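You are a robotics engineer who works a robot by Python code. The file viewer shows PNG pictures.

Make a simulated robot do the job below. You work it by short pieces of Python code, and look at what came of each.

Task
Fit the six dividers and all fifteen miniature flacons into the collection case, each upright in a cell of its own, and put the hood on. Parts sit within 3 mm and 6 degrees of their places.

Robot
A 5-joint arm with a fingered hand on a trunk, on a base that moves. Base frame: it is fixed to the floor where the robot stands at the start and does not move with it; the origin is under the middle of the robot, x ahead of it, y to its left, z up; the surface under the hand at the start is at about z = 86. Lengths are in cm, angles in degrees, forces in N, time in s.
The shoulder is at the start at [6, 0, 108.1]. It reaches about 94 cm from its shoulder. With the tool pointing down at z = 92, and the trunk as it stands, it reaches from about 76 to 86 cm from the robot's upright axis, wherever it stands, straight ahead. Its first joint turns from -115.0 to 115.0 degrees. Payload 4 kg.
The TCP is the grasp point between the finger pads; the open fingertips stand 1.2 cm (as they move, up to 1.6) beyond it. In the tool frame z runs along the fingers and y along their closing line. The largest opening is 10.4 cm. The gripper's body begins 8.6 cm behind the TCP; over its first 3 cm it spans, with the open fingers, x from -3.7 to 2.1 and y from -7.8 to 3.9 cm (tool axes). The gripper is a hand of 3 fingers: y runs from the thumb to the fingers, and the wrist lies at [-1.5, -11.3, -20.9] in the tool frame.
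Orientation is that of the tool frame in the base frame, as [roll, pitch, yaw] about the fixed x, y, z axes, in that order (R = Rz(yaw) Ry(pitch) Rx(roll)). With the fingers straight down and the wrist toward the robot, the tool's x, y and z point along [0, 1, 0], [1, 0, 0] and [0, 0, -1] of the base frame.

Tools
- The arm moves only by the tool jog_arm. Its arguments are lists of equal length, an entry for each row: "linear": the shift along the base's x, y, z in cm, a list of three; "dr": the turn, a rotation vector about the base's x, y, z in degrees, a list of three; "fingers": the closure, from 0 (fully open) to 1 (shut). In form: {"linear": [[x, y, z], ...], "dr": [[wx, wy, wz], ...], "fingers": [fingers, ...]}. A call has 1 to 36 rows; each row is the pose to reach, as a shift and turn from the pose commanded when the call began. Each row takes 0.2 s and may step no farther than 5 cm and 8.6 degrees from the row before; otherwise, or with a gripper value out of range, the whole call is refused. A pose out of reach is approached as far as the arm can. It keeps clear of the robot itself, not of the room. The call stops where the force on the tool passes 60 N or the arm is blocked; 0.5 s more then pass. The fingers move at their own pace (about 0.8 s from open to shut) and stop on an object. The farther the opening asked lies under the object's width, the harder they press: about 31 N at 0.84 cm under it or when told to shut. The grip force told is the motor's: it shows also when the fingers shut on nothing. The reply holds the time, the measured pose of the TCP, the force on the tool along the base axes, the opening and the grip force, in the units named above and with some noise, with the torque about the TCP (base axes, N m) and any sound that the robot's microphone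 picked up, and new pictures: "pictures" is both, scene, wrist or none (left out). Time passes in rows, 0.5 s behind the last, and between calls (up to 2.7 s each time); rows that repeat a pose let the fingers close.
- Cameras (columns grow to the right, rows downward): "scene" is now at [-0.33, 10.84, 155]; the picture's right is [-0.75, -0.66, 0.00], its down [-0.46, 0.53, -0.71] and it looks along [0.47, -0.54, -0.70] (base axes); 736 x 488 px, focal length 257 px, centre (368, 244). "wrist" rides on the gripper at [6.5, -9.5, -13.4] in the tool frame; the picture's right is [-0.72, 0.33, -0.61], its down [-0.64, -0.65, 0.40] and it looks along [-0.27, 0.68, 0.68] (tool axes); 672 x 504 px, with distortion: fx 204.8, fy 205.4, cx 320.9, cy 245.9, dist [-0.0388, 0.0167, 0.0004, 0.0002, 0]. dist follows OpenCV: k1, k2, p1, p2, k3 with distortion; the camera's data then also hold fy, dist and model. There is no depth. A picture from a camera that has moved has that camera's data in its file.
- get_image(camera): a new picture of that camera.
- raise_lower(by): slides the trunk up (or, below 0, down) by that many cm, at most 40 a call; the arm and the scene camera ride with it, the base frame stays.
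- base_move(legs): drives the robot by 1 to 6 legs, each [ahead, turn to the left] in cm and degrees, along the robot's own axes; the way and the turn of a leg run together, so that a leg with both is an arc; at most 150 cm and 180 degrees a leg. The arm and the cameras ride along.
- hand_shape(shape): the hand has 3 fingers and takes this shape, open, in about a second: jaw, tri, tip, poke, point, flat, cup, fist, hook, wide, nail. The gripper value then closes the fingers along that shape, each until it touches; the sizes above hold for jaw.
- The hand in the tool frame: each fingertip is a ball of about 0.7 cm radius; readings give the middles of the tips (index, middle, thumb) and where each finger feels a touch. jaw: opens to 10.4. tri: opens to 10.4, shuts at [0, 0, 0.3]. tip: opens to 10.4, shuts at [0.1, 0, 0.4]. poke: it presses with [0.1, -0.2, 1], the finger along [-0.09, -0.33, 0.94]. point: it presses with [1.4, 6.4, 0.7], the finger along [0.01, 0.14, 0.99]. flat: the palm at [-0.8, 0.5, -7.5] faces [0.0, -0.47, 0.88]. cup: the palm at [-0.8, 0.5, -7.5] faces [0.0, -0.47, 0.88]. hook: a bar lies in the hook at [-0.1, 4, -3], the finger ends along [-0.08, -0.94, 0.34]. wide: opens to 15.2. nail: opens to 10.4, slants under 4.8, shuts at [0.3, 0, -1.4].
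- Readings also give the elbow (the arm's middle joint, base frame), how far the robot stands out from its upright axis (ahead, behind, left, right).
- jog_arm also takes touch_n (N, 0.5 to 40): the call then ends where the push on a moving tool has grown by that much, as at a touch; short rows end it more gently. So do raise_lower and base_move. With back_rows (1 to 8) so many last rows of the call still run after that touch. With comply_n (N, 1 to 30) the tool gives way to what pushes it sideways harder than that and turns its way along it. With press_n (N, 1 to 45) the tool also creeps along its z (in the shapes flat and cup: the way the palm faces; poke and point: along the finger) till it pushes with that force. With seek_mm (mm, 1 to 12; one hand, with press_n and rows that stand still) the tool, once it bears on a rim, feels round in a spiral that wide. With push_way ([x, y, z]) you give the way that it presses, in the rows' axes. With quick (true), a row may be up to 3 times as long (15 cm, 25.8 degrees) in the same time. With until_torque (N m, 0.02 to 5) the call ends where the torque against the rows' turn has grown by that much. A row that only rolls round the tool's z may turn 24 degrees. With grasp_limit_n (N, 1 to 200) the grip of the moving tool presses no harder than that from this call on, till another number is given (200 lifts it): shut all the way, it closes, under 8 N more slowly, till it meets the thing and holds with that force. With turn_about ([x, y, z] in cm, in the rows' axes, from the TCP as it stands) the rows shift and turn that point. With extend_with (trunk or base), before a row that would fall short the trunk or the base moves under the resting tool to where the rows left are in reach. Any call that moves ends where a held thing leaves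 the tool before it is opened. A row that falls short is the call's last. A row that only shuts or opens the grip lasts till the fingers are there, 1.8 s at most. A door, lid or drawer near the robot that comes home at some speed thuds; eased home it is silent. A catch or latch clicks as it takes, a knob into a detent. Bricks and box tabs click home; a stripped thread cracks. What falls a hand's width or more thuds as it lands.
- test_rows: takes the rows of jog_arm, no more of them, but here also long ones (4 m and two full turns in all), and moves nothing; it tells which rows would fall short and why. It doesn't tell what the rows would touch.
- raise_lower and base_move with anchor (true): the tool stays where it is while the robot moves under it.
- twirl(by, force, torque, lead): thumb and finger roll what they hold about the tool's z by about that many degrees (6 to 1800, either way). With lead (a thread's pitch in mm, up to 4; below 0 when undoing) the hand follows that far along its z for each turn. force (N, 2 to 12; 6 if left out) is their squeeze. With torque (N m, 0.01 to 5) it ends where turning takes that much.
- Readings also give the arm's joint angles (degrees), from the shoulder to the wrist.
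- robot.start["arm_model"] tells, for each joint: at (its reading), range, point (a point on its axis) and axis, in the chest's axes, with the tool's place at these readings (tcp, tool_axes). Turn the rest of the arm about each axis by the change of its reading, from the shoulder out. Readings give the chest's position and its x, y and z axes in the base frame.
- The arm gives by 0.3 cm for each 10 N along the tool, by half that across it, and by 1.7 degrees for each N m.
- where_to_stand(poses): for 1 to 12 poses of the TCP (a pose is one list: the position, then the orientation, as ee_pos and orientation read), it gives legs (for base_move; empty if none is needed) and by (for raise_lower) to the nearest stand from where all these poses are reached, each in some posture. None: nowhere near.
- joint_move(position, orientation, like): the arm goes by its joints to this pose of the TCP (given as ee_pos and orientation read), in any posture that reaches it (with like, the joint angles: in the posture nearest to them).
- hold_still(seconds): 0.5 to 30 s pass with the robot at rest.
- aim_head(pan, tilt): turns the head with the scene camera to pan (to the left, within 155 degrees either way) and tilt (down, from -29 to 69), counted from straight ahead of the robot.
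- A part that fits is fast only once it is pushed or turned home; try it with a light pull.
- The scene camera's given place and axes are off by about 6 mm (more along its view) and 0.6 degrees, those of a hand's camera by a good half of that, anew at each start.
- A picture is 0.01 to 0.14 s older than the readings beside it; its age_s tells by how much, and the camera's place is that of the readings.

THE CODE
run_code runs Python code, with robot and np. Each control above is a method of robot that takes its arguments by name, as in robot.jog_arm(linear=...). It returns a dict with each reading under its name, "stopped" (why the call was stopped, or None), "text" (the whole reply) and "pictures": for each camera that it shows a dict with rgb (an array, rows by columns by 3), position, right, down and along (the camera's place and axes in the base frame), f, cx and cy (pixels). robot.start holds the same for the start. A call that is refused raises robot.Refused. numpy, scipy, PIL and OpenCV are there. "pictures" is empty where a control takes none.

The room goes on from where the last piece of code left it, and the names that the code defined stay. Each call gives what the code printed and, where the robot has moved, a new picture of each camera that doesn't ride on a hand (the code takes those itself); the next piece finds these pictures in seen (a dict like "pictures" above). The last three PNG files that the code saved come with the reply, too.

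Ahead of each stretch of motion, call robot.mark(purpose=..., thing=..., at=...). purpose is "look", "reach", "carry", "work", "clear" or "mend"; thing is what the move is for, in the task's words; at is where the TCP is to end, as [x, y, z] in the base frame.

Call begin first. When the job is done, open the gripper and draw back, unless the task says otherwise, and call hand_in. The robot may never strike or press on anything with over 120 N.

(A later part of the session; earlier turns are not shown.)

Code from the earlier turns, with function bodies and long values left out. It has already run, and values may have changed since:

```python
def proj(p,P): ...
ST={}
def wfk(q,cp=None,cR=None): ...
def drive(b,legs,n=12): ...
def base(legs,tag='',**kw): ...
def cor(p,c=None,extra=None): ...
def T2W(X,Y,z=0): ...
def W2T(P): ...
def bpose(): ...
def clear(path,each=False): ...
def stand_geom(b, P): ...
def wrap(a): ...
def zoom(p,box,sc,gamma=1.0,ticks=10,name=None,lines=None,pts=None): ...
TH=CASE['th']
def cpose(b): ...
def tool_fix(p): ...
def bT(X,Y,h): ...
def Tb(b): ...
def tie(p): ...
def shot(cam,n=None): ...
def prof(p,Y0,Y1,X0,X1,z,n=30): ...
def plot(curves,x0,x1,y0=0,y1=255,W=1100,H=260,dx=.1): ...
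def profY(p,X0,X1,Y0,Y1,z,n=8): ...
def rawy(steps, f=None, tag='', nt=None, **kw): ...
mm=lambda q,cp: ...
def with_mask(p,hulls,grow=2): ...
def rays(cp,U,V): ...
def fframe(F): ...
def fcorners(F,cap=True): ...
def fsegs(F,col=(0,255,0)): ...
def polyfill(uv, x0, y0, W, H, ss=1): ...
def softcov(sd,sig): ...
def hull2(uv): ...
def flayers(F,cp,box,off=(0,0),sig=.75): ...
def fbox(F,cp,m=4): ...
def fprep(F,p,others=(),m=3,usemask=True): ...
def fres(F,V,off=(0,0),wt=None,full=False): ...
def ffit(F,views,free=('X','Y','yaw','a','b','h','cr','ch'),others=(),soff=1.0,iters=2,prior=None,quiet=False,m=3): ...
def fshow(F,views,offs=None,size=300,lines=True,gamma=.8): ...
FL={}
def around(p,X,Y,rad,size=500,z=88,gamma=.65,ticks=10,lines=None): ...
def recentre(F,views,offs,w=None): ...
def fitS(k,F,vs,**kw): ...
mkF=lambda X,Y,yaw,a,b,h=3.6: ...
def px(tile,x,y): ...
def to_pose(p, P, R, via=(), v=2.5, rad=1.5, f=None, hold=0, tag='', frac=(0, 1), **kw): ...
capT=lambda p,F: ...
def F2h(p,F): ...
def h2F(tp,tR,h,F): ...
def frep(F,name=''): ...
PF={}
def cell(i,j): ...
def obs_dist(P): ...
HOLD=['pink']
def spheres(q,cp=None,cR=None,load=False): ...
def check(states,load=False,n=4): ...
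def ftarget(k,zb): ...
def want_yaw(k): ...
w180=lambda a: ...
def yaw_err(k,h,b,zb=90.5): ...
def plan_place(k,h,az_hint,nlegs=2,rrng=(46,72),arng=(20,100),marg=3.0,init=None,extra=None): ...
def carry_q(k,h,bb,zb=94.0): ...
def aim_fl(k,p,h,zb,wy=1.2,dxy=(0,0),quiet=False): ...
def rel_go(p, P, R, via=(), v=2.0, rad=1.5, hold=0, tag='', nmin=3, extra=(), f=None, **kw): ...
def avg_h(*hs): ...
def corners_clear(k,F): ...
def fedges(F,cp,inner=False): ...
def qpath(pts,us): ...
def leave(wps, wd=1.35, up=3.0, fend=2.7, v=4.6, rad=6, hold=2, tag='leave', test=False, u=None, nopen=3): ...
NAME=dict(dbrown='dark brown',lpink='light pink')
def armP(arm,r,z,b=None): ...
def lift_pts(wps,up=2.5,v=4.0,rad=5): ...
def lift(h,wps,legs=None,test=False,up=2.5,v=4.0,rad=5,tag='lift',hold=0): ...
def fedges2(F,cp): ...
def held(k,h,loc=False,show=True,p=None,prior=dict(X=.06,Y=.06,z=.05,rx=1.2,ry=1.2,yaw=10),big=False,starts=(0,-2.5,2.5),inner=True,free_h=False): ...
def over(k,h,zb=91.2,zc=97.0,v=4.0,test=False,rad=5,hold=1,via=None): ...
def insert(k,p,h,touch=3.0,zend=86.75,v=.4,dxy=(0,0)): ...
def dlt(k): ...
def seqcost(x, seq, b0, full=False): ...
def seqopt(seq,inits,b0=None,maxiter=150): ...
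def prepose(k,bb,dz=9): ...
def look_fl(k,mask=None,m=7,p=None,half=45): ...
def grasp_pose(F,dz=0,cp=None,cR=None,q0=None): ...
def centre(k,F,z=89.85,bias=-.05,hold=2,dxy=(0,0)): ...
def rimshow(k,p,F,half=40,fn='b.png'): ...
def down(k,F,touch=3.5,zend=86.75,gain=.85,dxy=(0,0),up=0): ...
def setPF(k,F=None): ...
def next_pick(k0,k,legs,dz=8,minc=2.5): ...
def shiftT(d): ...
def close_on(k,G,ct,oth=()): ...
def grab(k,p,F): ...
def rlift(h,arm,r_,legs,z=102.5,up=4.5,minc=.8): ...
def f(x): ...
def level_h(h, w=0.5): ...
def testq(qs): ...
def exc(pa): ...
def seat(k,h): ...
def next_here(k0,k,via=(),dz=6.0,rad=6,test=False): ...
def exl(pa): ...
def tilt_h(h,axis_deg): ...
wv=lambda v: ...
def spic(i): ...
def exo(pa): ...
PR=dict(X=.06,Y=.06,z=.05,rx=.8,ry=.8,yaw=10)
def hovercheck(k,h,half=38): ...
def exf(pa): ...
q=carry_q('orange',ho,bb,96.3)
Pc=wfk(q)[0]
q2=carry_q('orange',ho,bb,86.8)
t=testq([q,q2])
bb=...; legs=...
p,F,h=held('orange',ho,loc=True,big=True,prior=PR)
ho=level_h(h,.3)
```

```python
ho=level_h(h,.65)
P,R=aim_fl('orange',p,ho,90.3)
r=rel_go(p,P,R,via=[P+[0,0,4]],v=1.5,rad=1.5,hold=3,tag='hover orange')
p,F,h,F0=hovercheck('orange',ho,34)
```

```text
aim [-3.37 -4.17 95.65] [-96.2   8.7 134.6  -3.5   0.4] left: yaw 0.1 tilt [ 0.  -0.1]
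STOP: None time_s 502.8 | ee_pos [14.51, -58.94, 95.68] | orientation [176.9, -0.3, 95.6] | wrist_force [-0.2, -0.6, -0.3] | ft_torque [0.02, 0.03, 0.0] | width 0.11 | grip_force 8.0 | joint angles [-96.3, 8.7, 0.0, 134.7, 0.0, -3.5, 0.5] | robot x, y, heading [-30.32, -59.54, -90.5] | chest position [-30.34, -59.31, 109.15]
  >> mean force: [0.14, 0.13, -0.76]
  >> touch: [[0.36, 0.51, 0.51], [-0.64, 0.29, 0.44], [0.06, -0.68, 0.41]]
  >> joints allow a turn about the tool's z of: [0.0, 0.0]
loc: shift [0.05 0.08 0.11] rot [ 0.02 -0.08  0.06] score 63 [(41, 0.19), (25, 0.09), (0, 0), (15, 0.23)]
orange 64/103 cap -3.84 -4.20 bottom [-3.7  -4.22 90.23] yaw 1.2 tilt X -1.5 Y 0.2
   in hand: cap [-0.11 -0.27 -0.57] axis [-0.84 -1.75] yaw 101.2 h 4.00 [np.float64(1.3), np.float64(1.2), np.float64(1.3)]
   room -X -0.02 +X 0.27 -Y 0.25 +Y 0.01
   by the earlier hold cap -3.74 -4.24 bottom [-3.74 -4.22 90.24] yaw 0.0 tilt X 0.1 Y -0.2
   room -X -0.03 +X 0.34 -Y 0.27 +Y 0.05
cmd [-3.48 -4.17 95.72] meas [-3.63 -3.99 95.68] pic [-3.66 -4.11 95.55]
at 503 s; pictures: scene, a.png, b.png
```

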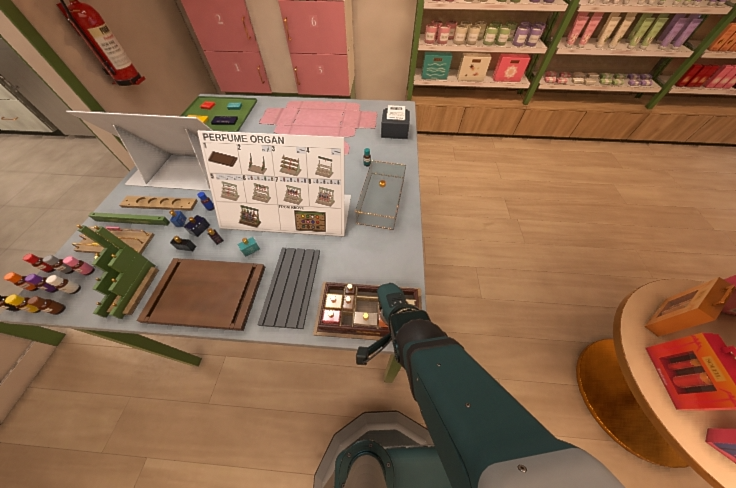

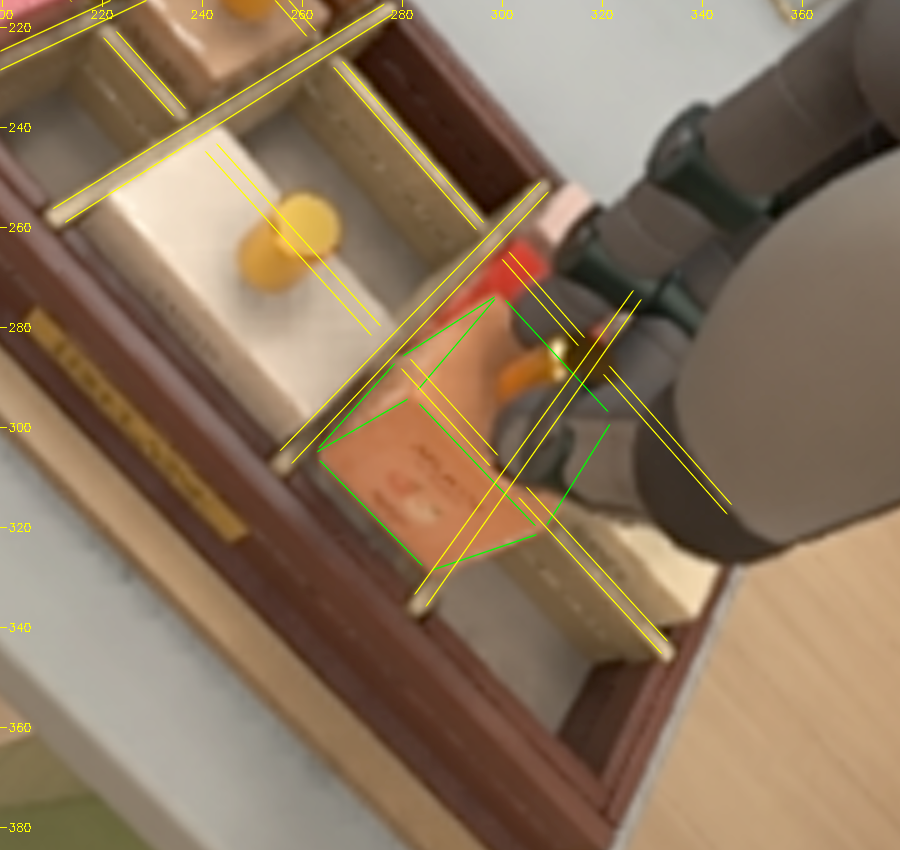

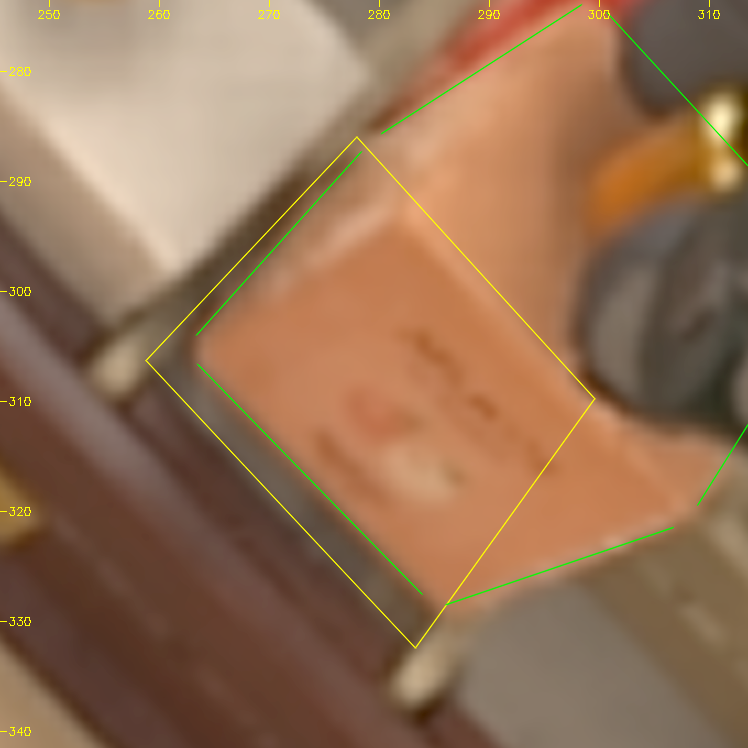

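```python
ho=avg_h(ho,h)
r=centre('orange',h2F(*tool_fix(p),ho,FL['orange']),z=89.9,bias=0,dxy=(-.02,.04))
p,F,h,F0=hovercheck('orange',ho,34)
```

```text
shift [ 0.15 -0.08 -0.34]
STOP: None time_s 503.7 | ee_pos [14.62, -59.11, 95.39] | orientation [176.9, -0.2, 95.5] | wrist_force [0.3, 0.7, -1.4] | ft_torque [-0.01, 0.03, -0.01] | width 0.11 | grip_force 8.0 | joint angles [-96.1, 9.3, 0.0, 134.7, 0.0, -4.1, 0.4] | robot x, y, heading [-30.32, -59.54, -90.5] | chest position [-30.34, -59.31, 109.15]
  >> mean force: [0.12, -0.03, -0.39]
  >> touch: [[0.39, 0.48, 0.54], [-0.56, 0.39, 0.44], [-0.04, -0.78, 0.45]]
  >> joints allow a turn about the tool's z of: [0.0, 0.0]
loc: shift [ 0.04  0.05 -0.12] rot [-0.01 -0.08  0.1 ] score 68 [(49, 0.18), (24, 0.09), (0, 0), (14, 0.43)]
orange 66/106 cap -3.75 -4.30 bottom [-3.6  -4.34 89.92] yaw 1.2 tilt X -1.7 Y 0.4
   in hand: cap [-0.08 -0.29 -0.59] axis [-1.01 -1.63] yaw 101.0 h 4.00 [np.float64(1.2), np.float64(1.2), np.float64(1.2)]
   room -X 0.08 +X 0.17 -Y 0.13 +Y 0.13
   by the earlier hold cap -3.68 -4.35 bottom [-3.61 -4.36 89.91] yaw 0.5 tilt X -0.8 Y 0.1
   room -X 0.09 +X 0.20 -Y 0.13 +Y 0.17
cmd [-3.32 -4.24 95.37] meas [-3.5  -4.15 95.39] pic [-3.55 -4.22 95.45]
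at 504 s; pictures: scene, a.png, b.png
```

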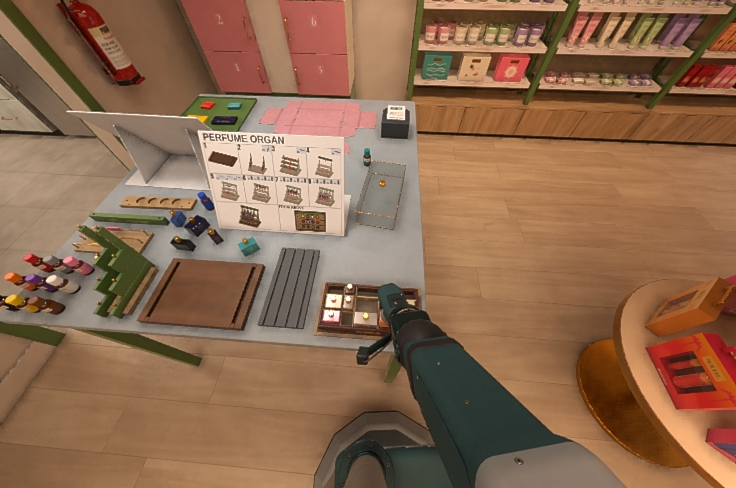

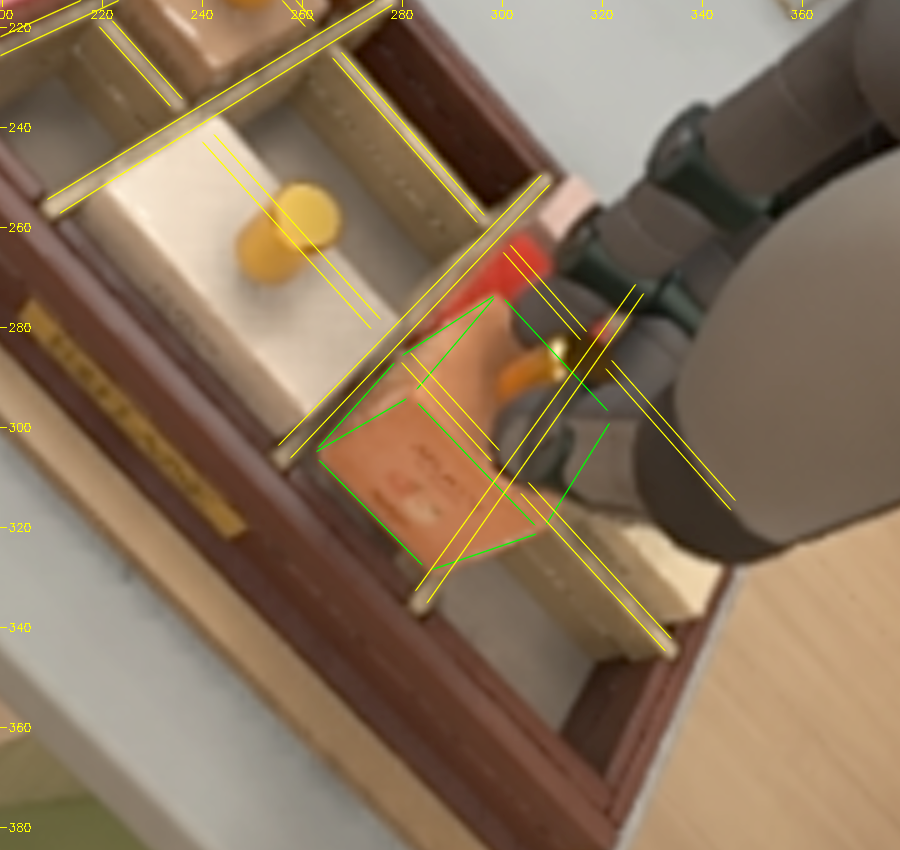

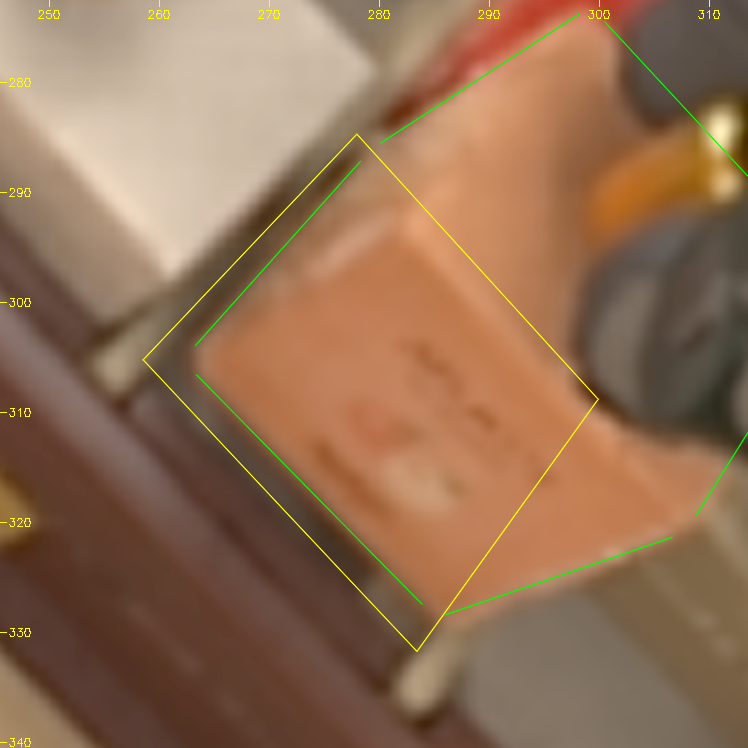

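```python
r=down('orange',F0,gain=.8,zend=86.85,dxy=(0,.03))
p2,F2=seat('orange',ho)
```

```text
STOP: None time_s 505.9 | ee_pos [14.92, -59.25, 92.5] | orientation [176.9, -0.2, 95.5] | wrist_force [-0.9, 0.0, -0.1] | ft_torque [0.01, -0.02, -0.02] | width 0.33 | grip_force 8.2 | joint angles [-96.0, 14.1, 0.0, 135.1, 0.0, -9.3, 0.3] | robot x, y, heading [-30.32, -59.54, -90.5] | chest position [-30.34, -59.31, 109.15]
  >> touch: [[0.45, 0.37, 0.47], [-0.59, 0.17, 0.29], [0.1, -0.82, 0.23]]
  >> joints allow a turn about the tool's z of: [0.0, 0.0]
   shift 0.05 0.05 went -2.89 of -3.06
loc: shift [-0.17  0.01  0.1 ] rot [ 0.02 -0.1   0.01] score 62 [(44, 0.24), (22, 0.11), (0, 0), (17, 0.31)]
orange cap -3.49 -4.37 bottom [-3.42 -4.39 86.98] yaw 0.5 tilt X -0.7 Y 0.2
   room -X 0.28 +X 0.01 -Y 0.10 +Y 0.20
at 506 s; pictures: scene, b.png
```

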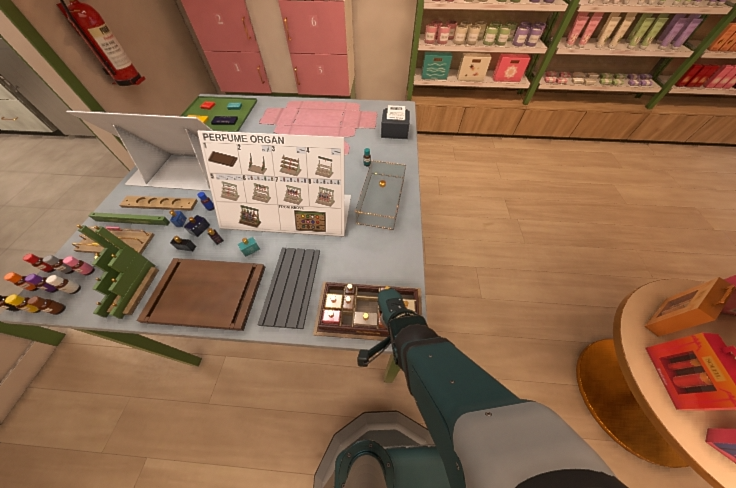

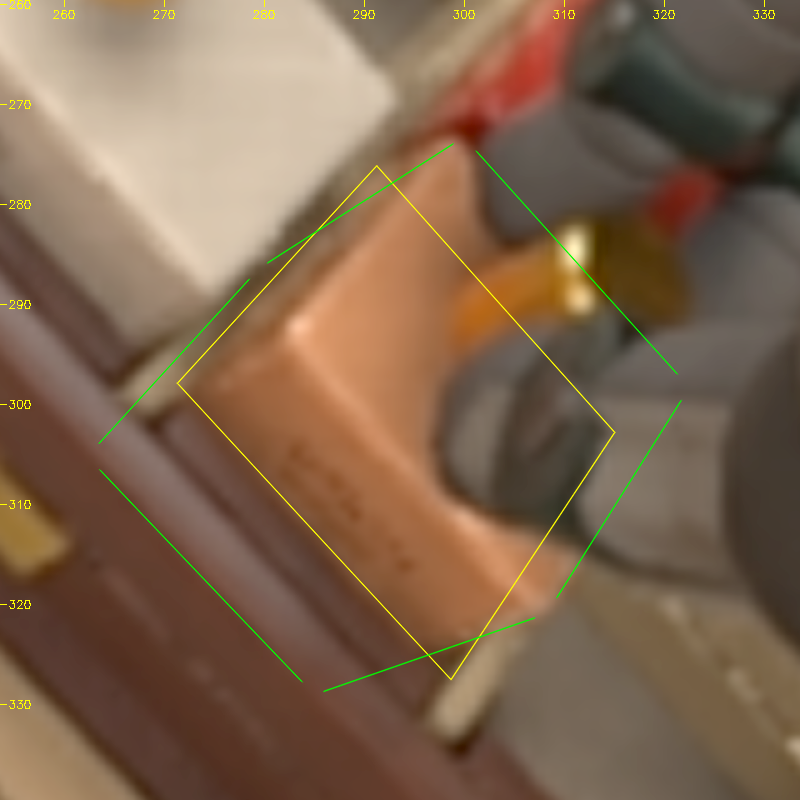

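```python
setPF('orange',F2)
def seqcost(x,seq,b0,full=False):
    b=np.array(b0); i=0; c=0; out=[]
    for k,d,m1,m2,azr in seq:
        st=[]
        for mv,P in ((m1,T2W(FL[k]['X'],FL[k]['Y'],90)),(m2,ftarget(k,90))):
            lg=x[i:i+2*mv].reshape(-1,2); i+=2*mv
            if mv:
                pa=drive(b,lg,5); b=pa[-1]; c+=np.sqrt(lg[:,0]**2+4).sum()*.02+np.sqrt(lg[:,1]**2+4).sum()*.012
                c+=sum(1*max(0,(4.5 if j!='basket' else 6)-v)**2 for j,v in clear(pa).items())
            a,rr,aa=stand_geom(b,P); c+=.3*(max(0,43-rr)**2+max(0,rr-75)**2)+.1*(max(0,-30-aa)**2+max(0,aa-97)**2); st.append((a-TH,rr,aa,lg,Tb(b)))
        c+=.5*wrap(st[1][0]-st[0][0]-d)**2+.2*(max(0,azr[0]-st[0][0])**2+max(0,st[0][0]-azr[1])**2); out.append((k,st))
    return out if full else c
print({k:round(dlt(k),1) for k in FL if k not in PF})
seq=[('teal',dlt('teal'),1,1,(-20,60)),('dbrown',dlt('dbrown'),1,1,(-20,60))]
x=seqopt(seq,[[-12,20,5,-10,-15,10,-12,-20],[-30,25,20,-10,-25,10,-5,-20]],maxiter=70)
```

```text
{'teal': np.float64(-40.5), 'dbrown': np.float64(-49.9), 'black': np.float64(4.8), 'navy': np.float64(-68.6), 'blue': np.float64(83.0), 'maroon': np.float64(-4.6)}
cost 1.544758110833912
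teal pick az 12 r 70 arm 97 [[-38.8, -1.5]] [-52.  29. -85.]
teal place az -29 r 53 arm 56 [[8.0, 0.1]] [-51.  21. -85.]
dbrown pick az 15 r 75 arm 97 [[-14.9, 3.1]] [-53.  36. -82.]
dbrown place az -35 r 59 arm 47 [[-8.5, 0.1]] [-54.  44. -82.]
at 506 s; pictures: none, as the robot has not moved
```

```python
seq=[('teal',dlt('teal'),1,1,(-20,60)),('dbrown',dlt('dbrown'),1,1,(-20,60)),('navy',dlt('navy'),1,1,(-20,60))]
x=seqopt(seq,[[-38,-5,8,0,-15,5,-8,0,15,20,-12,-20],[-35,-15,8,0,-12,20,-8,0,12,15,-12,-20]],maxiter=60)
legs=x[:1].round(2).tolist(); bb=drive(bpose(),legs,10)[-1]
q,Pp=prepose('teal',bb,8); print(W2T(Pp))
print(check([(q,x_) for x_ in drive(bpose(),legs,14)])); print(check([(grasp_pose(FL['teal'],0,*cpose(bb))[2],bb)]))
```

```text
cost 2.6172100794346296
teal pick az -4 r 65 arm 94 [[-58.3, -14.5]] [-47.  49. -98.]
teal place az -45 r 60 arm 40 [[10.1, 12.8]] [-48.  38. -85.]
dbrown pick az 15 r 69 arm 97 [[0.6, 3.1]] [-47.  38. -82.]
dbrown place az -35 r 51 arm 39 [[-1.8, 8.1]] [-48.  40. -74.]
navy pick az 21 r 75 arm 97 [[3.6, -1.7]] [-47.  36. -76.]
navy place az -47 r 75 arm 31 [[-25.0, -2.7]] [-52.  60. -79.]
at the stand [17.  39.1 99.4] [-93.8  32.1  90.7  17.9  -0. ] 0.0
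[16.48 -2.64 99.36]
[('teal', 6.6), ('case', 9.6), ('sheetA', 10.0), ('hood', 11.5)]
[('teal', -1.4), ('sheetA', 6.1), ('dbrown', 8.5), ('sheetfoot', 11.9)]
at 506 s; pictures: none, as the robot has not moved
```

```python
seq=[('teal',dlt('teal'),1,1,(-20,60)),('dbrown',dlt('dbrown'),0,0,(-20,60)),('navy',dlt('navy'),0,1,(-20,60))]
x=seqopt(seq,[[-58,-14,12,22,-25,-3]],maxiter=80)
legs=x[:1].round(2).tolist(); bb=drive(bpose(),legs,10)[-1]
q,Pp=prepose('teal',bb,8); print(W2T(Pp),{j:v for j,v in clear(drive(bpose(),legs,10),True).items() if v<15})
print(check([(q,x_) for x_ in drive(bpose(),legs,14)])); print(check([(grasp_pose(FL['teal'],0,*cpose(bb))[2],bb)])); leave([Pp],test=True)
```

```text
cost 2.4450295223389977
teal pick az -5 r 64 arm 95 [[-59.5, -17.2]] [ -46.   50. -101.]
teal place az -46 r 57 arm 30 [[13.1, 25.0]] [-45.  37. -76.]
dbrown pick az 16 r 67 arm 92 [] [-45.  37. -76.]
dbrown place az -34 r 48 arm 42 [] [-45.  37. -76.]
navy pick az 21 r 74 arm 97 [] [-45.  37. -76.]
navy place az -47 r 72 arm 29 [[-22.6, -0.6]] [-51.  58. -76.]
at the stand [17.  39.1 99.4] [-95.4  30.6  93.3  16.9  -0. ] 0.0
[15.08 -1.06 99.36] {'legR': 8.5, 'table': 12.2}
[('teal', 6.6), ('case', 8.9), ('sheetA', 10.0), ('sheetfoot', 11.9)]
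[('teal', -1.4), ('sheetA', 6.1), ('dbrown', 8.5), ('sheetfoot', 11.9)]
rows 15 [('case', 5.4), ('hood', 12.4), ('sheetA', 15.5), ('sheetfoot', 22.3)]
at 506 s; pictures: scene
```

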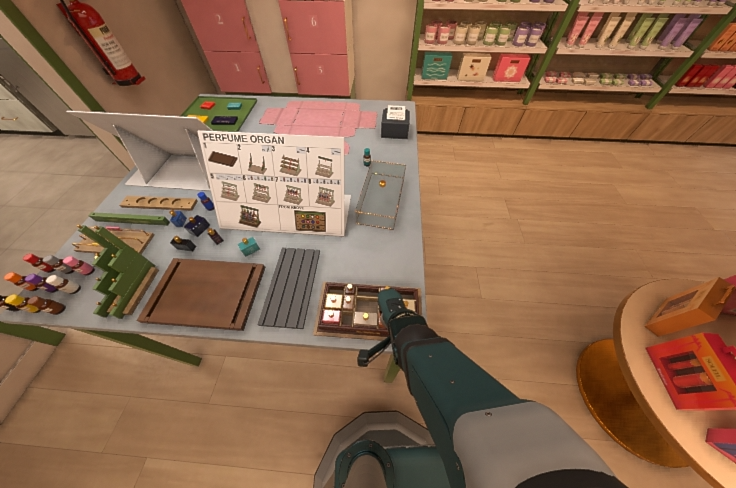

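```python
def wd_free():
    ft=np.array(ST['r']['fingertips']); return float(np.clip(2*(np.abs(ft[:,1]).max()+.25)-1.4,1.3,1.9))
def next_pick(k0,k,legs,dz=8,minc=2.5):
    bb=drive(bpose(),legs,10)[-1]; q,Pp=prepose(k,bb,dz); ck=check([(q,x_) for x_ in drive(bpose(),legs,14)]); print('drive',ck)
    assert ck[0][1]>minc
    robot.mark(purpose='clear',thing=NAME.get(k0,k0)+' flacon',at=Pp.round(1).tolist())
    r=leave([Pp],hold=0,wd=wd_free()); HOLD[0]=None
    ps=shot('scene'); c=cor(ps); u,v=np.ravel(proj(c,T2W(0,0,89)[None]))[:2].astype(int); zoom(c,(u-60,v-55,u+60,v+55),7,.9,20,'c.png')
    if r['stopped']: return None
    robot.mark(purpose='reach',thing=NAME.get(k,k)+' flacon',at=T2W(FL[k]['X'],FL[k]['Y'],91.3).round(1).tolist())
    r=base(legs,'to '+k); print(Tb(bpose()),W2T(ST['p'])); return r
def next_here(k0,k,via=(),dz=6.0,rad=6,test=False):
    P,R,q,e=grasp_pose(FL[k],dz); print(W2T(P),q,stand_geom(bpose(),P),check([(grasp_pose(FL[k],0)[2],None)]))
    if test: return leave(list(via)+[P],rad=rad,test=True)
    robot.mark(purpose='reach',thing=NAME.get(k,k)+' flacon',at=grasp_pose(FL[k],0)[0].round(1).tolist())
    r=leave(list(via)+[P],rad=rad,hold=2,wd=wd_free()); HOLD[0]=None
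    ps=shot('scene'); c=cor(ps); u,v=np.ravel(proj(c,T2W(0,0,89)[None]))[:2].astype(int); zoom(c,(u-60,v-55,u+60,v+55),7,.9,20,'c.png'); return r
print(ST['r']['fingertips'],wd_free())
r=next_pick('orange','teal',legs)
p,F=look_fl('teal')
```

```text
[[0.71, 0.67, 0.48], [-1.16, 0.6, 0.44], [0.0, -1.32, 0.32]] 1.7400000000000002
at the stand [17.  39.1 99.4] [-95.4  30.6  93.3  16.9  -0. ] 0.0
drive [('teal', 6.6), ('case', 8.9), ('sheetA', 10.0), ('sheetfoot', 11.9)]
rows 13 [('case', 5.4), ('hood', 12.4), ('sheetA', 15.5), ('sheetfoot', 22.3)]
STOP: None time_s 509.7 | ee_pos [33.5, -58.38, 99.4] | orientation [177.7, -0.2, 94.7] | wrist_force [0.4, -0.5, -0.4] | ft_torque [0.03, 0.01, 0.02] | width 2.33 | grip_force 0.0 | joint angles [-95.2, 30.9, 0.0, 92.7, 0.0, 17.0, 0.1] | robot x, y, heading [-30.32, -59.54, -90.5] | chest position [-30.34, -59.31, 109.15]
  >> joints allow a turn about the tool's z of: [0.0, 0.0]
STOP: None time_s 513.0 | ee_pos [40.16, -19.53, 99.49] | orientation [177.7, -0.1, 77.9] | wrist_force [-0.3, 0.8, -0.4] | ft_torque [0.01, 0.0, 0.01] | width 2.33 | grip_force 0.0 | joint angles [-95.1, 30.9, 0.0, 92.8, 0.0, 16.9, 0.1] | robot x, y, heading [-21.34, -2.01, -107.1] | chest position [-21.5, -1.68, 109.23]
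[ -46.18   48.59 -100.45] [17.17 38.18 99.49]
X=17.21(0.01) Y=38.75(0.01) yaw=-50.24(0.14) h=3.70(0.02) ch=2.02(0.02) rms [13.1] offs [[0.0, 0.0]]
X=17.13(0.01) Y=38.80(0.01) yaw=-50.35(0.14) a=4.79(0.02) b=2.92(0.01) h=3.89(0.04) ch=1.99(0.02) rms [13.] offs [[0.0, 0.0]]
   moved from the estimate by [ 0.1  -0.22 -0.78] dims 4.91 2.89
at 513 s; pictures: scene, c.png, a.png, b.png
```

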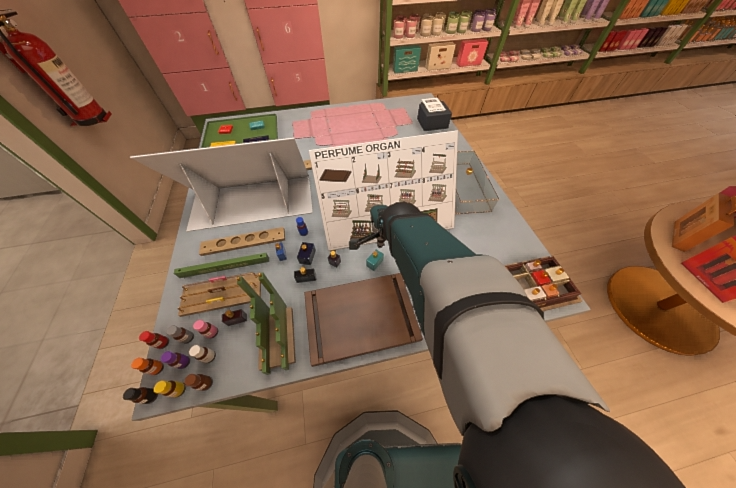

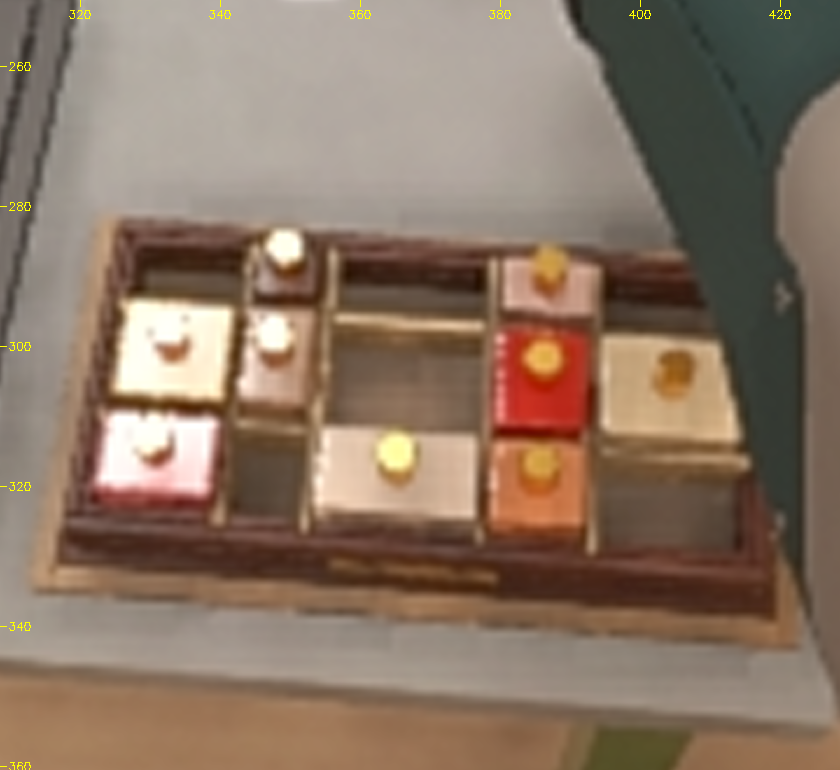

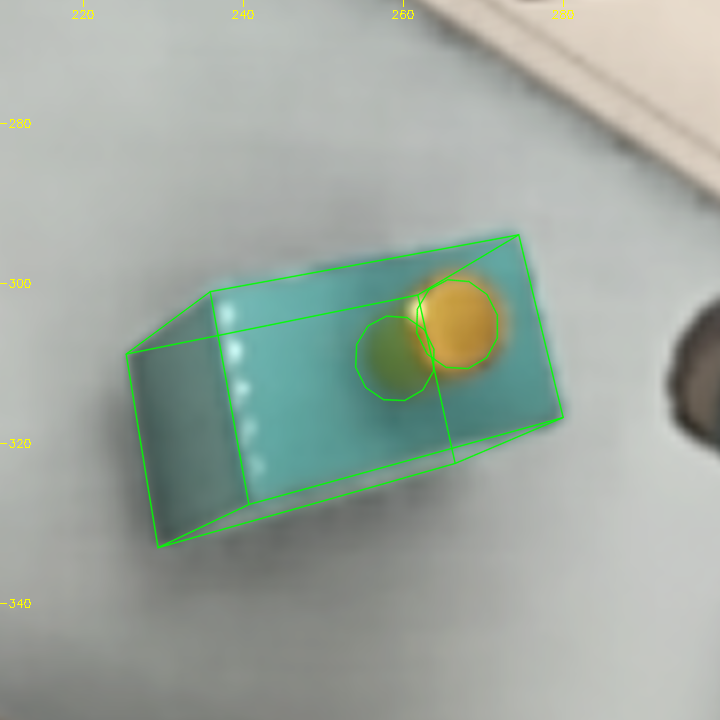

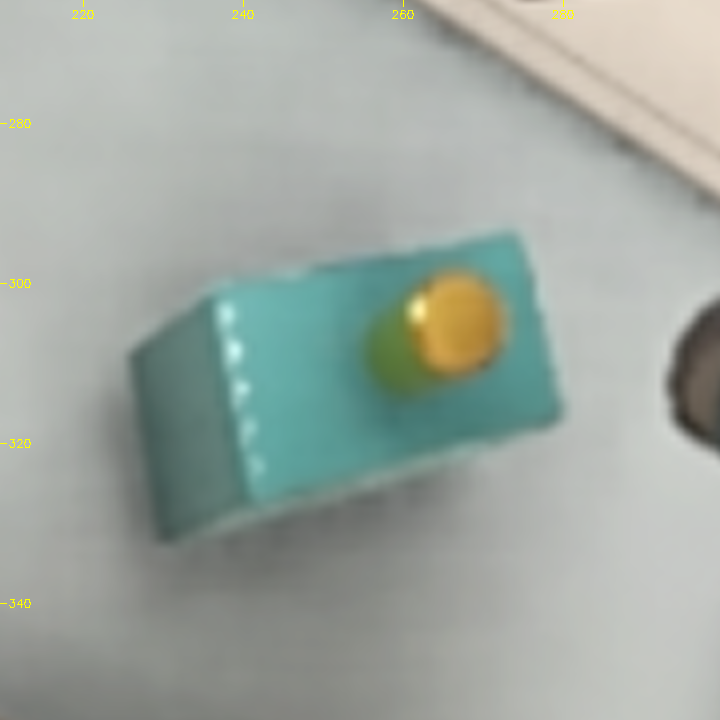

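```python
F=dict(F,h=3.88,ch=2.0,X=F['X']-.04)
hte=grab('teal',p,F)
```

```text
STOP: None time_s 515.4 | ee_pos [40.05, -18.76, 91.35] | orientation [177.5, -0.2, 78.2] | wrist_force [0.5, -0.4, 0.2] | ft_torque [0.02, 0.02, -0.03] | width 2.33 | grip_force 0.0 | joint angles [-95.8, 38.2, 0.0, 95.4, 0.0, 7.0, 0.3] | robot x, y, heading [-21.35, -2.03, -107.1] | chest position [-21.5, -1.67, 109.23]
  >> mean force: [0.05, 0.01, 0.04]
  >> joints allow a turn about the tool's z of: [0.0, 0.0]
X=17.15(0.01) Y=38.96(0.01) yaw=-49.73(0.19) rms [9.] offs [[0.0, 0.0]]
cap top in tool [-0.03  0.11 -0.62]
STOP: None time_s 516.9 | ee_pos [40.04, -18.66, 91.35] | orientation [177.7, 0.1, 78.7] | wrist_force [-0.9, 0.3, -0.3] | ft_torque [0.01, 0.01, -0.02] | width 0.63 | grip_force 5.8 | joint angles [-95.9, 38.2, 0.0, 95.5, 0.0, 7.0, 0.0] | robot x, y, heading [-21.35, -2.03, -107.1] | chest position [-21.5, -1.67, 109.23]
  >> mean force: [-0.26, -0.03, 0.27]
  >> touch: [[0.34, 0.59, 0.4], [-0.65, 0.63, 0.32], [0.02, -0.48, 0.35]]
  >> joints allow a turn about the tool's z of: [0.0, 0.0]
[[0.63, 1.08, 0.38], [-1.14, 0.88, 0.32], [-0.02, -1.14, 0.32]]
X=17.01(0.01) Y=38.80(0.01) yaw=-48.48(0.18) rms [8.1] offs [[0.0, 0.0]]
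cap top in tool [-0.2   0.1  -0.57]
at 517 s; pictures: scene, b.png, a.png
```

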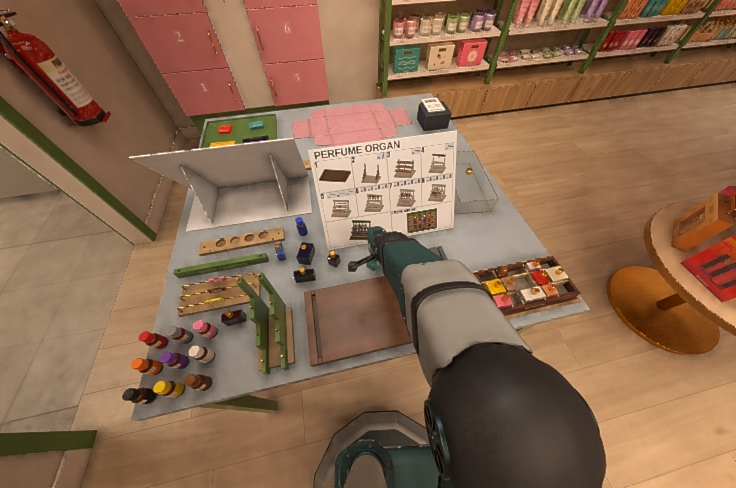

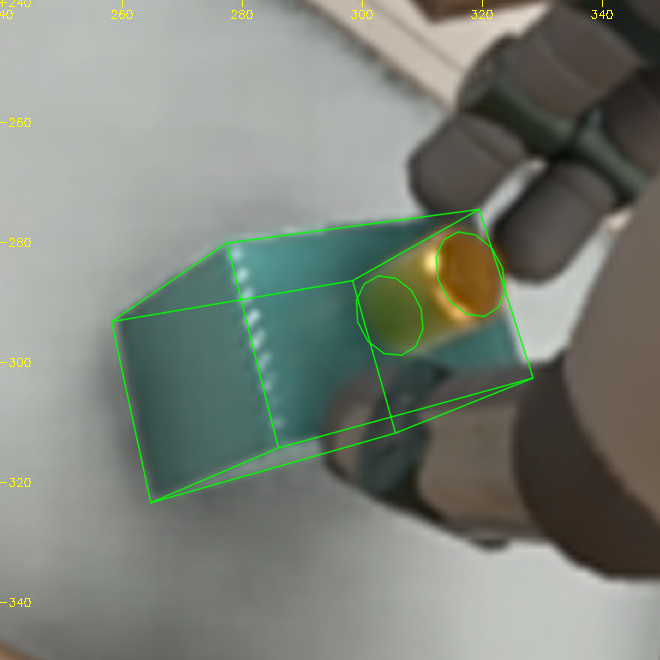

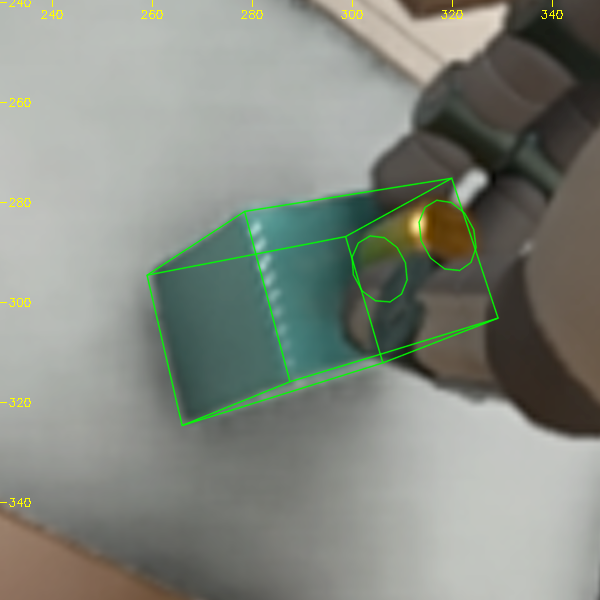

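```python
robot.mark(purpose='carry',thing='teal flacon',at=(ftarget('teal',86.9)+[0,0,5.3]).round(1).tolist())
def exd(pa):
    b=pa[-1]; a1,r1,aa1=stand_geom(b,T2W(FL['dbrown']['X'],FL['dbrown']['Y'],0)); a2,r2,aa2=stand_geom(b,ftarget('dbrown',0)); a3,r3,aa3=stand_geom(b,T2W(FL['navy']['X'],FL['navy']['Y'],0))
    return .1*(a2-a1-dlt('dbrown'))**2+.3*max(0,r3-75)**2+.3*max(0,aa3-97)**2+.3*max(0,aa1-97)**2
legs,bb=plan_place('teal',hte,-46,1,rrng=(44,72),arng=(10,96),marg=4.5,extra=exd,init=[[13,25]])
lift(hte,[armP(58,57,102.5)],legs,up=5,test=True)
r=lift(hte,[armP(58,57,102.5)],legs,up=5,hold=2)
p,F,h=held('teal',hte,prior=dict(X=.1,Y=.1,z=.05,rx=1.,ry=1.,yaw=10),starts=(0,-4,4),free_h=True); print(r['fingertips'])
legs,bb=plan_place('teal',level_h(h,.4),-46,1,rrng=(44,72),arng=(10,96),marg=4.5,extra=exd,init=legs)
for P in (T2W(FL['dbrown']['X'],FL['dbrown']['Y'],0),ftarget('dbrown',0),T2W(FL['navy']['X'],FL['navy']['Y'],0)): print(np.array(stand_geom(bb,P))-[TH,0,0])
```

```text
legs [[11.24, 24.0]] end [-45.9  37.4 -76.5] az -46.4 r 57.7 arm 30.1 yaw err -0.01 ik 0.00 {'table': 13.0}
  arm as it is: [('dbrown', -1.6), ('black', -1.0), ('navy', 2.9), ('sheetA', 3.7)] ends at [15.7 54.4 91.3]
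rows 16 [('case', 3.4), ('sheetA', 5.5), ('dbrown', 7.4), ('sheetfoot', 12.0)] end [ -4.2   5.3 102.5] [-58.   17.4 108.1  15.1  -0.1]
  drive [('case', 4.1), ('sheetA', 14.7), ('hood', 17.6), ('sheetfoot', 19.4)] ends [ 10.   15.  102.5]
rows 16 [('case', 3.4), ('sheetA', 5.5), ('dbrown', 7.4), ('sheetfoot', 12.0)] end [ -4.2   5.3 102.5] [-58.   17.4 108.1  15.1  -0.1]
  drive [('case', 4.1), ('sheetA', 14.7), ('hood', 17.6), ('sheetfoot', 19.4)] ends [ 10.   15.  102.5]
STOP: None time_s 520.7 | ee_pos [14.9, -49.67, 102.32] | orientation [177.6, 0.0, 40.8] | wrist_force [0.7, -0.5, -1.1] | ft_torque [-0.01, 0.02, 0.0] | width 0.34 | grip_force 8.7 | joint angles [-58.0, 17.4, 0.0, 108.3, 0.0, 14.9, -0.2] | robot x, y, heading [-21.35, -2.03, -107.1] | chest position [-21.5, -1.68, 109.23]
  >> mean force: [-0.16, 0.12, -0.94]
  >> touch: [[0.37, 0.62, 0.28], [-0.72, 0.62, 0.4], [-0.02, -0.58, 0.48]]
  >> joints allow a turn about the tool's z of: [0.0, 0.0]
teal 76/108 cap -4.47 5.19 bottom [-4.58  5.23 97.1 ] yaw -85.5 tilt X 1.3 Y -0.4
   in hand: cap [-0.15  0.03 -0.63] axis [-0.4  -3.65] yaw 133.2 h 3.95 [np.float64(-85.5), np.float64(-85.7), np.float64(-82.4)]
[[0.62, 1.01, 0.36], [-1.28, 0.89, 0.41], [-0.14, -1.08, 0.26]]
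legs [[10.59, 23.52]] end [-45.9  38.1 -77. ] az -46.7 r 58.3 arm 30.3 yaw err -0.01 ik 0.00 {'table': 13.0}
  arm as it is: [('case', 4.0), ('sheetA', 14.9), ('hood', 17.9), ('sheetfoot', 19.7)] ends at [  9.7  15.1 102.4]
[14.84 67.18 91.82]
[-34.75  48.92  42.23]
[20.05 73.57 97.02]
at 521 s; pictures: scene, a.png
```

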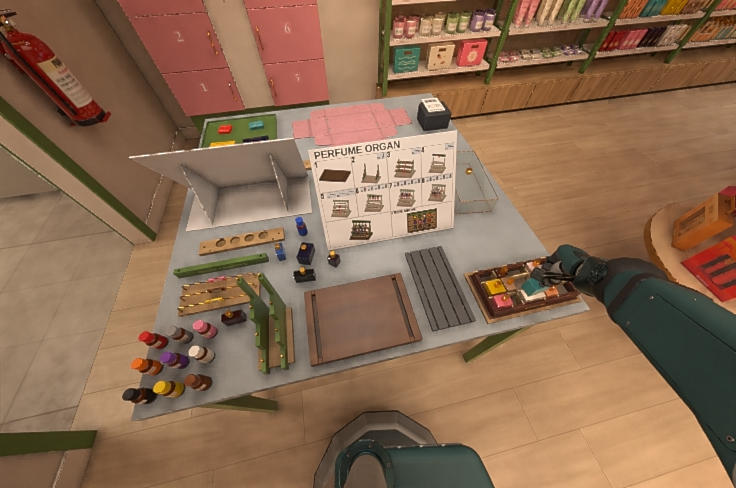

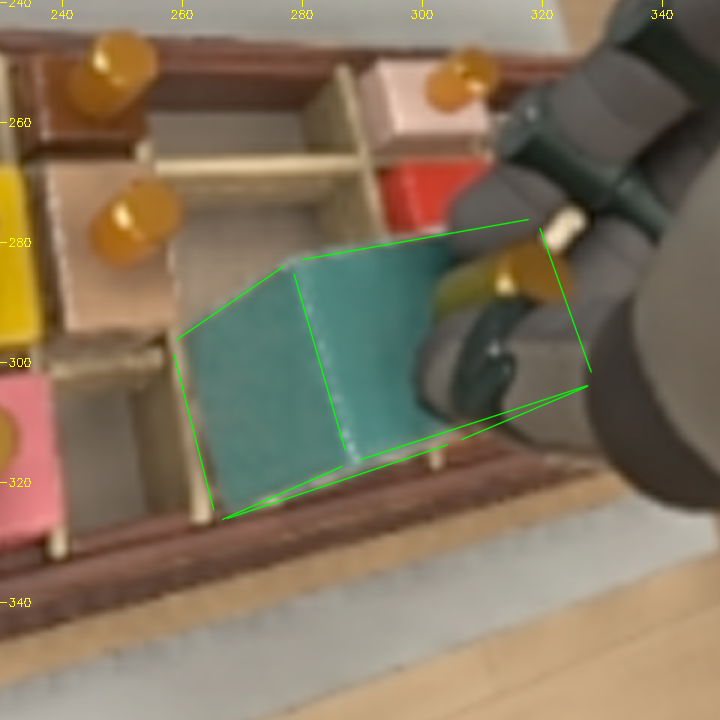

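```python
print('on table',np.degrees(np.arctan2(hte[1][1,0],hte[1][0,0])))
F0=h2F(*tool_fix(p),hte,FL['teal'])
G=ffit(F0,[p],free=('X','Y','yaw','rx','ry'),soff=0,iters=3,m=3,prior=dict(X=.1,Y=.1,rx=1,ry=1)); hh=F2h(p,G); print(np.degrees(np.arctan2(hh[1][1,0],hh[1][0,0])),np.degrees(-hh[1][:,2])[:2])
p_,F_,h_=held('teal',hte,p=p,prior=dict(X=.04,Y=.04,z=.03,rx=.5,ry=.5,yaw=10),starts=(2.5,))
```

```text
on table 133.94440456565633
X=-4.50(0.01) Y=5.14(0.01) yaw=-86.36(0.18) rx=-0.42(0.15) ry=-1.98(0.20) rms [10.5] offs [[0.0, 0.0]]
133.9957690684573 [-1.49 -1.32]
teal 76/107 cap -4.47 5.16 bottom [-4.57  5.21 97.1 ] yaw -85.5 tilt X 1.1 Y -0.7
   in hand: cap [-0.19  0.05 -0.56] axis [-0.08 -3.74] yaw 133.2 h 3.88 [np.float64(-85.5)]
at 521 s; pictures: a.png
```

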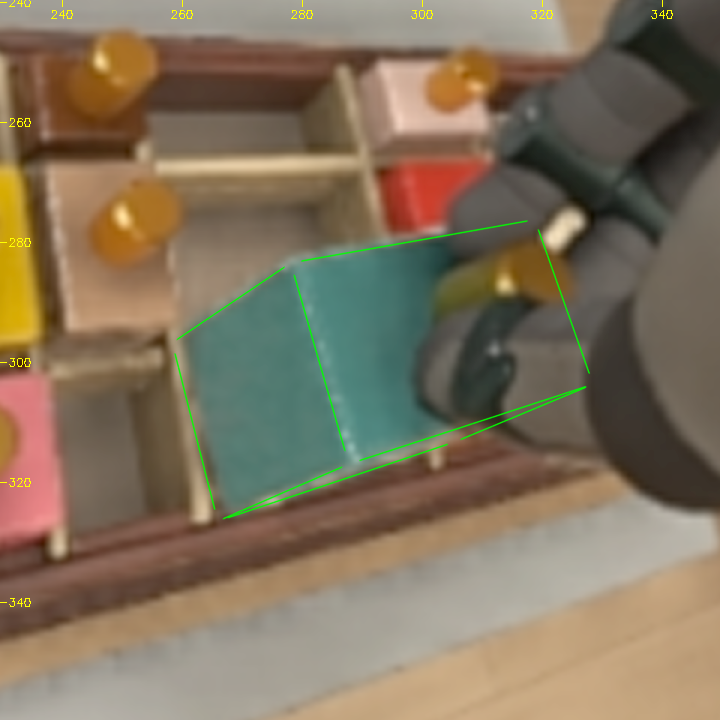

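```python
hte=avg_h(hh,h_); FL['teal']['h']=3.9
legs,bb=plan_place('teal',hte,-46,1,rrng=(44,72),arng=(10,96),marg=4.5,extra=exd,init=legs)
r=base(legs,'to case teal'); print(Tb(bpose()))
p,F,h=held('teal',hte,prior=PR,starts=(0,-3,3)); hte=level_h(h,.3); er=yaw_err('teal',hte,bpose()); print(er)
if abs(er[0])<3:
    r=over('teal',hte,zb=90.35,zc=97.5,v=4.0,hold=3)
    p,F,h,F0=hovercheck('teal',hte,40)
```

```text
legs [[12.65, 25.06]] end [-45.7  36.1 -75.4] az -45.6 r 56.6 arm 29.8 yaw err -0.00 ik 0.00 {'table': 13.1}
  arm as it is: [('case', 4.0), ('sheetA', 14.3), ('hood', 17.0), ('sheetfoot', 19.0)] ends at [ 10.5  14.6 102.4]
STOP: None time_s 522.6 | ee_pos [30.53, -42.77, 102.38] | orientation [177.6, 0.1, 65.4] | wrist_force [-0.1, 0.3, -0.9] | ft_torque [0.02, 0.02, -0.02] | width 0.34 | grip_force 8.2 | joint angles [-58.0, 17.4, 0.0, 108.3, 0.0, 14.9, -0.1] | robot x, y, heading [-22.77, -14.36, -82.7] | chest position [-22.58, -14.35, 109.24]
  >> touch: [[0.31, 0.54, 0.45], [-0.68, 0.51, 0.39], [-0.01, -0.52, 0.39]]
[-45.75  35.89 -75.89]
teal 80/107 cap 10.21 13.78 bottom [10.26 13.69 97.17] yaw -59.3 tilt X -0.7 Y 1.1
   in hand: cap [-0.18  0.01 -0.67] axis [-0.66 -1.44] yaw 131.5 h 3.90 [np.float64(-59.3), np.float64(-59.3), np.float64(-59.3)]
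(np.float64(2.669663984975898), array([-30.63,  23.43, 111.9 ,   5.96,   0.74]), np.float64(2.858202364375919e-14))
rows 14 [('sheetA', 14.8), ('hood', 17.2), ('sheetfoot', 19.8), ('knob', 31.0)]
STOP: None time_s 526.1 | ee_pos [14.03, -63.81, 95.62] | orientation [178.3, -0.4, 37.4] | wrist_force [-0.2, 0.1, -1.2] | ft_torque [0.0, 0.0, 0.0] | width 0.34 | grip_force 8.3 | joint angles [-30.7, 23.6, 0.0, 112.0, 0.0, 5.7, 0.8] | robot x, y, heading [-22.77, -14.34, -82.7] | chest position [-22.6, -14.34, 109.24]
  >> mean force: [0.34, -0.23, -1.0]
  >> touch: [[0.32, 0.59, 0.32], [-0.72, 0.61, 0.44], [0.04, -0.51, 0.46]]
  >> joints allow a turn about the tool's z of: [0.0, 0.0]
loc: shift [ 0.13  0.2  -0.07] rot [ 0.02 -0.02  0.04] score 150 [(52, 0.16), (97, 0.07), (0, 0), (53, 0.52)]
teal 74/104 cap -3.47 -8.77 bottom [-3.57 -8.83 90.26] yaw -88.2 tilt X 1.1 Y 0.8
   in hand: cap [-0.12  0.03 -0.63] axis [-1.77 -1.93] yaw 132.4 h 3.90 [np.float64(-87.6), np.float64(-88.2), np.float64(-86.2)]
   room -X 0.07 +X 0.09 -Y 0.39 +Y -0.16
   by the earlier hold cap -3.51 -8.80 bottom [-3.51 -8.8  90.29] yaw -87.2 tilt X 0.0 Y 0.0
   room -X 0.09 +X -0.01 -Y 0.41 +Y -0.22
cmd [-3.4  -8.99 95.57] meas [-3.53 -8.88 95.62] pic [-3.52 -8.86 95.6 ]
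at 526 s; pictures: scene, a.png, b.png
```

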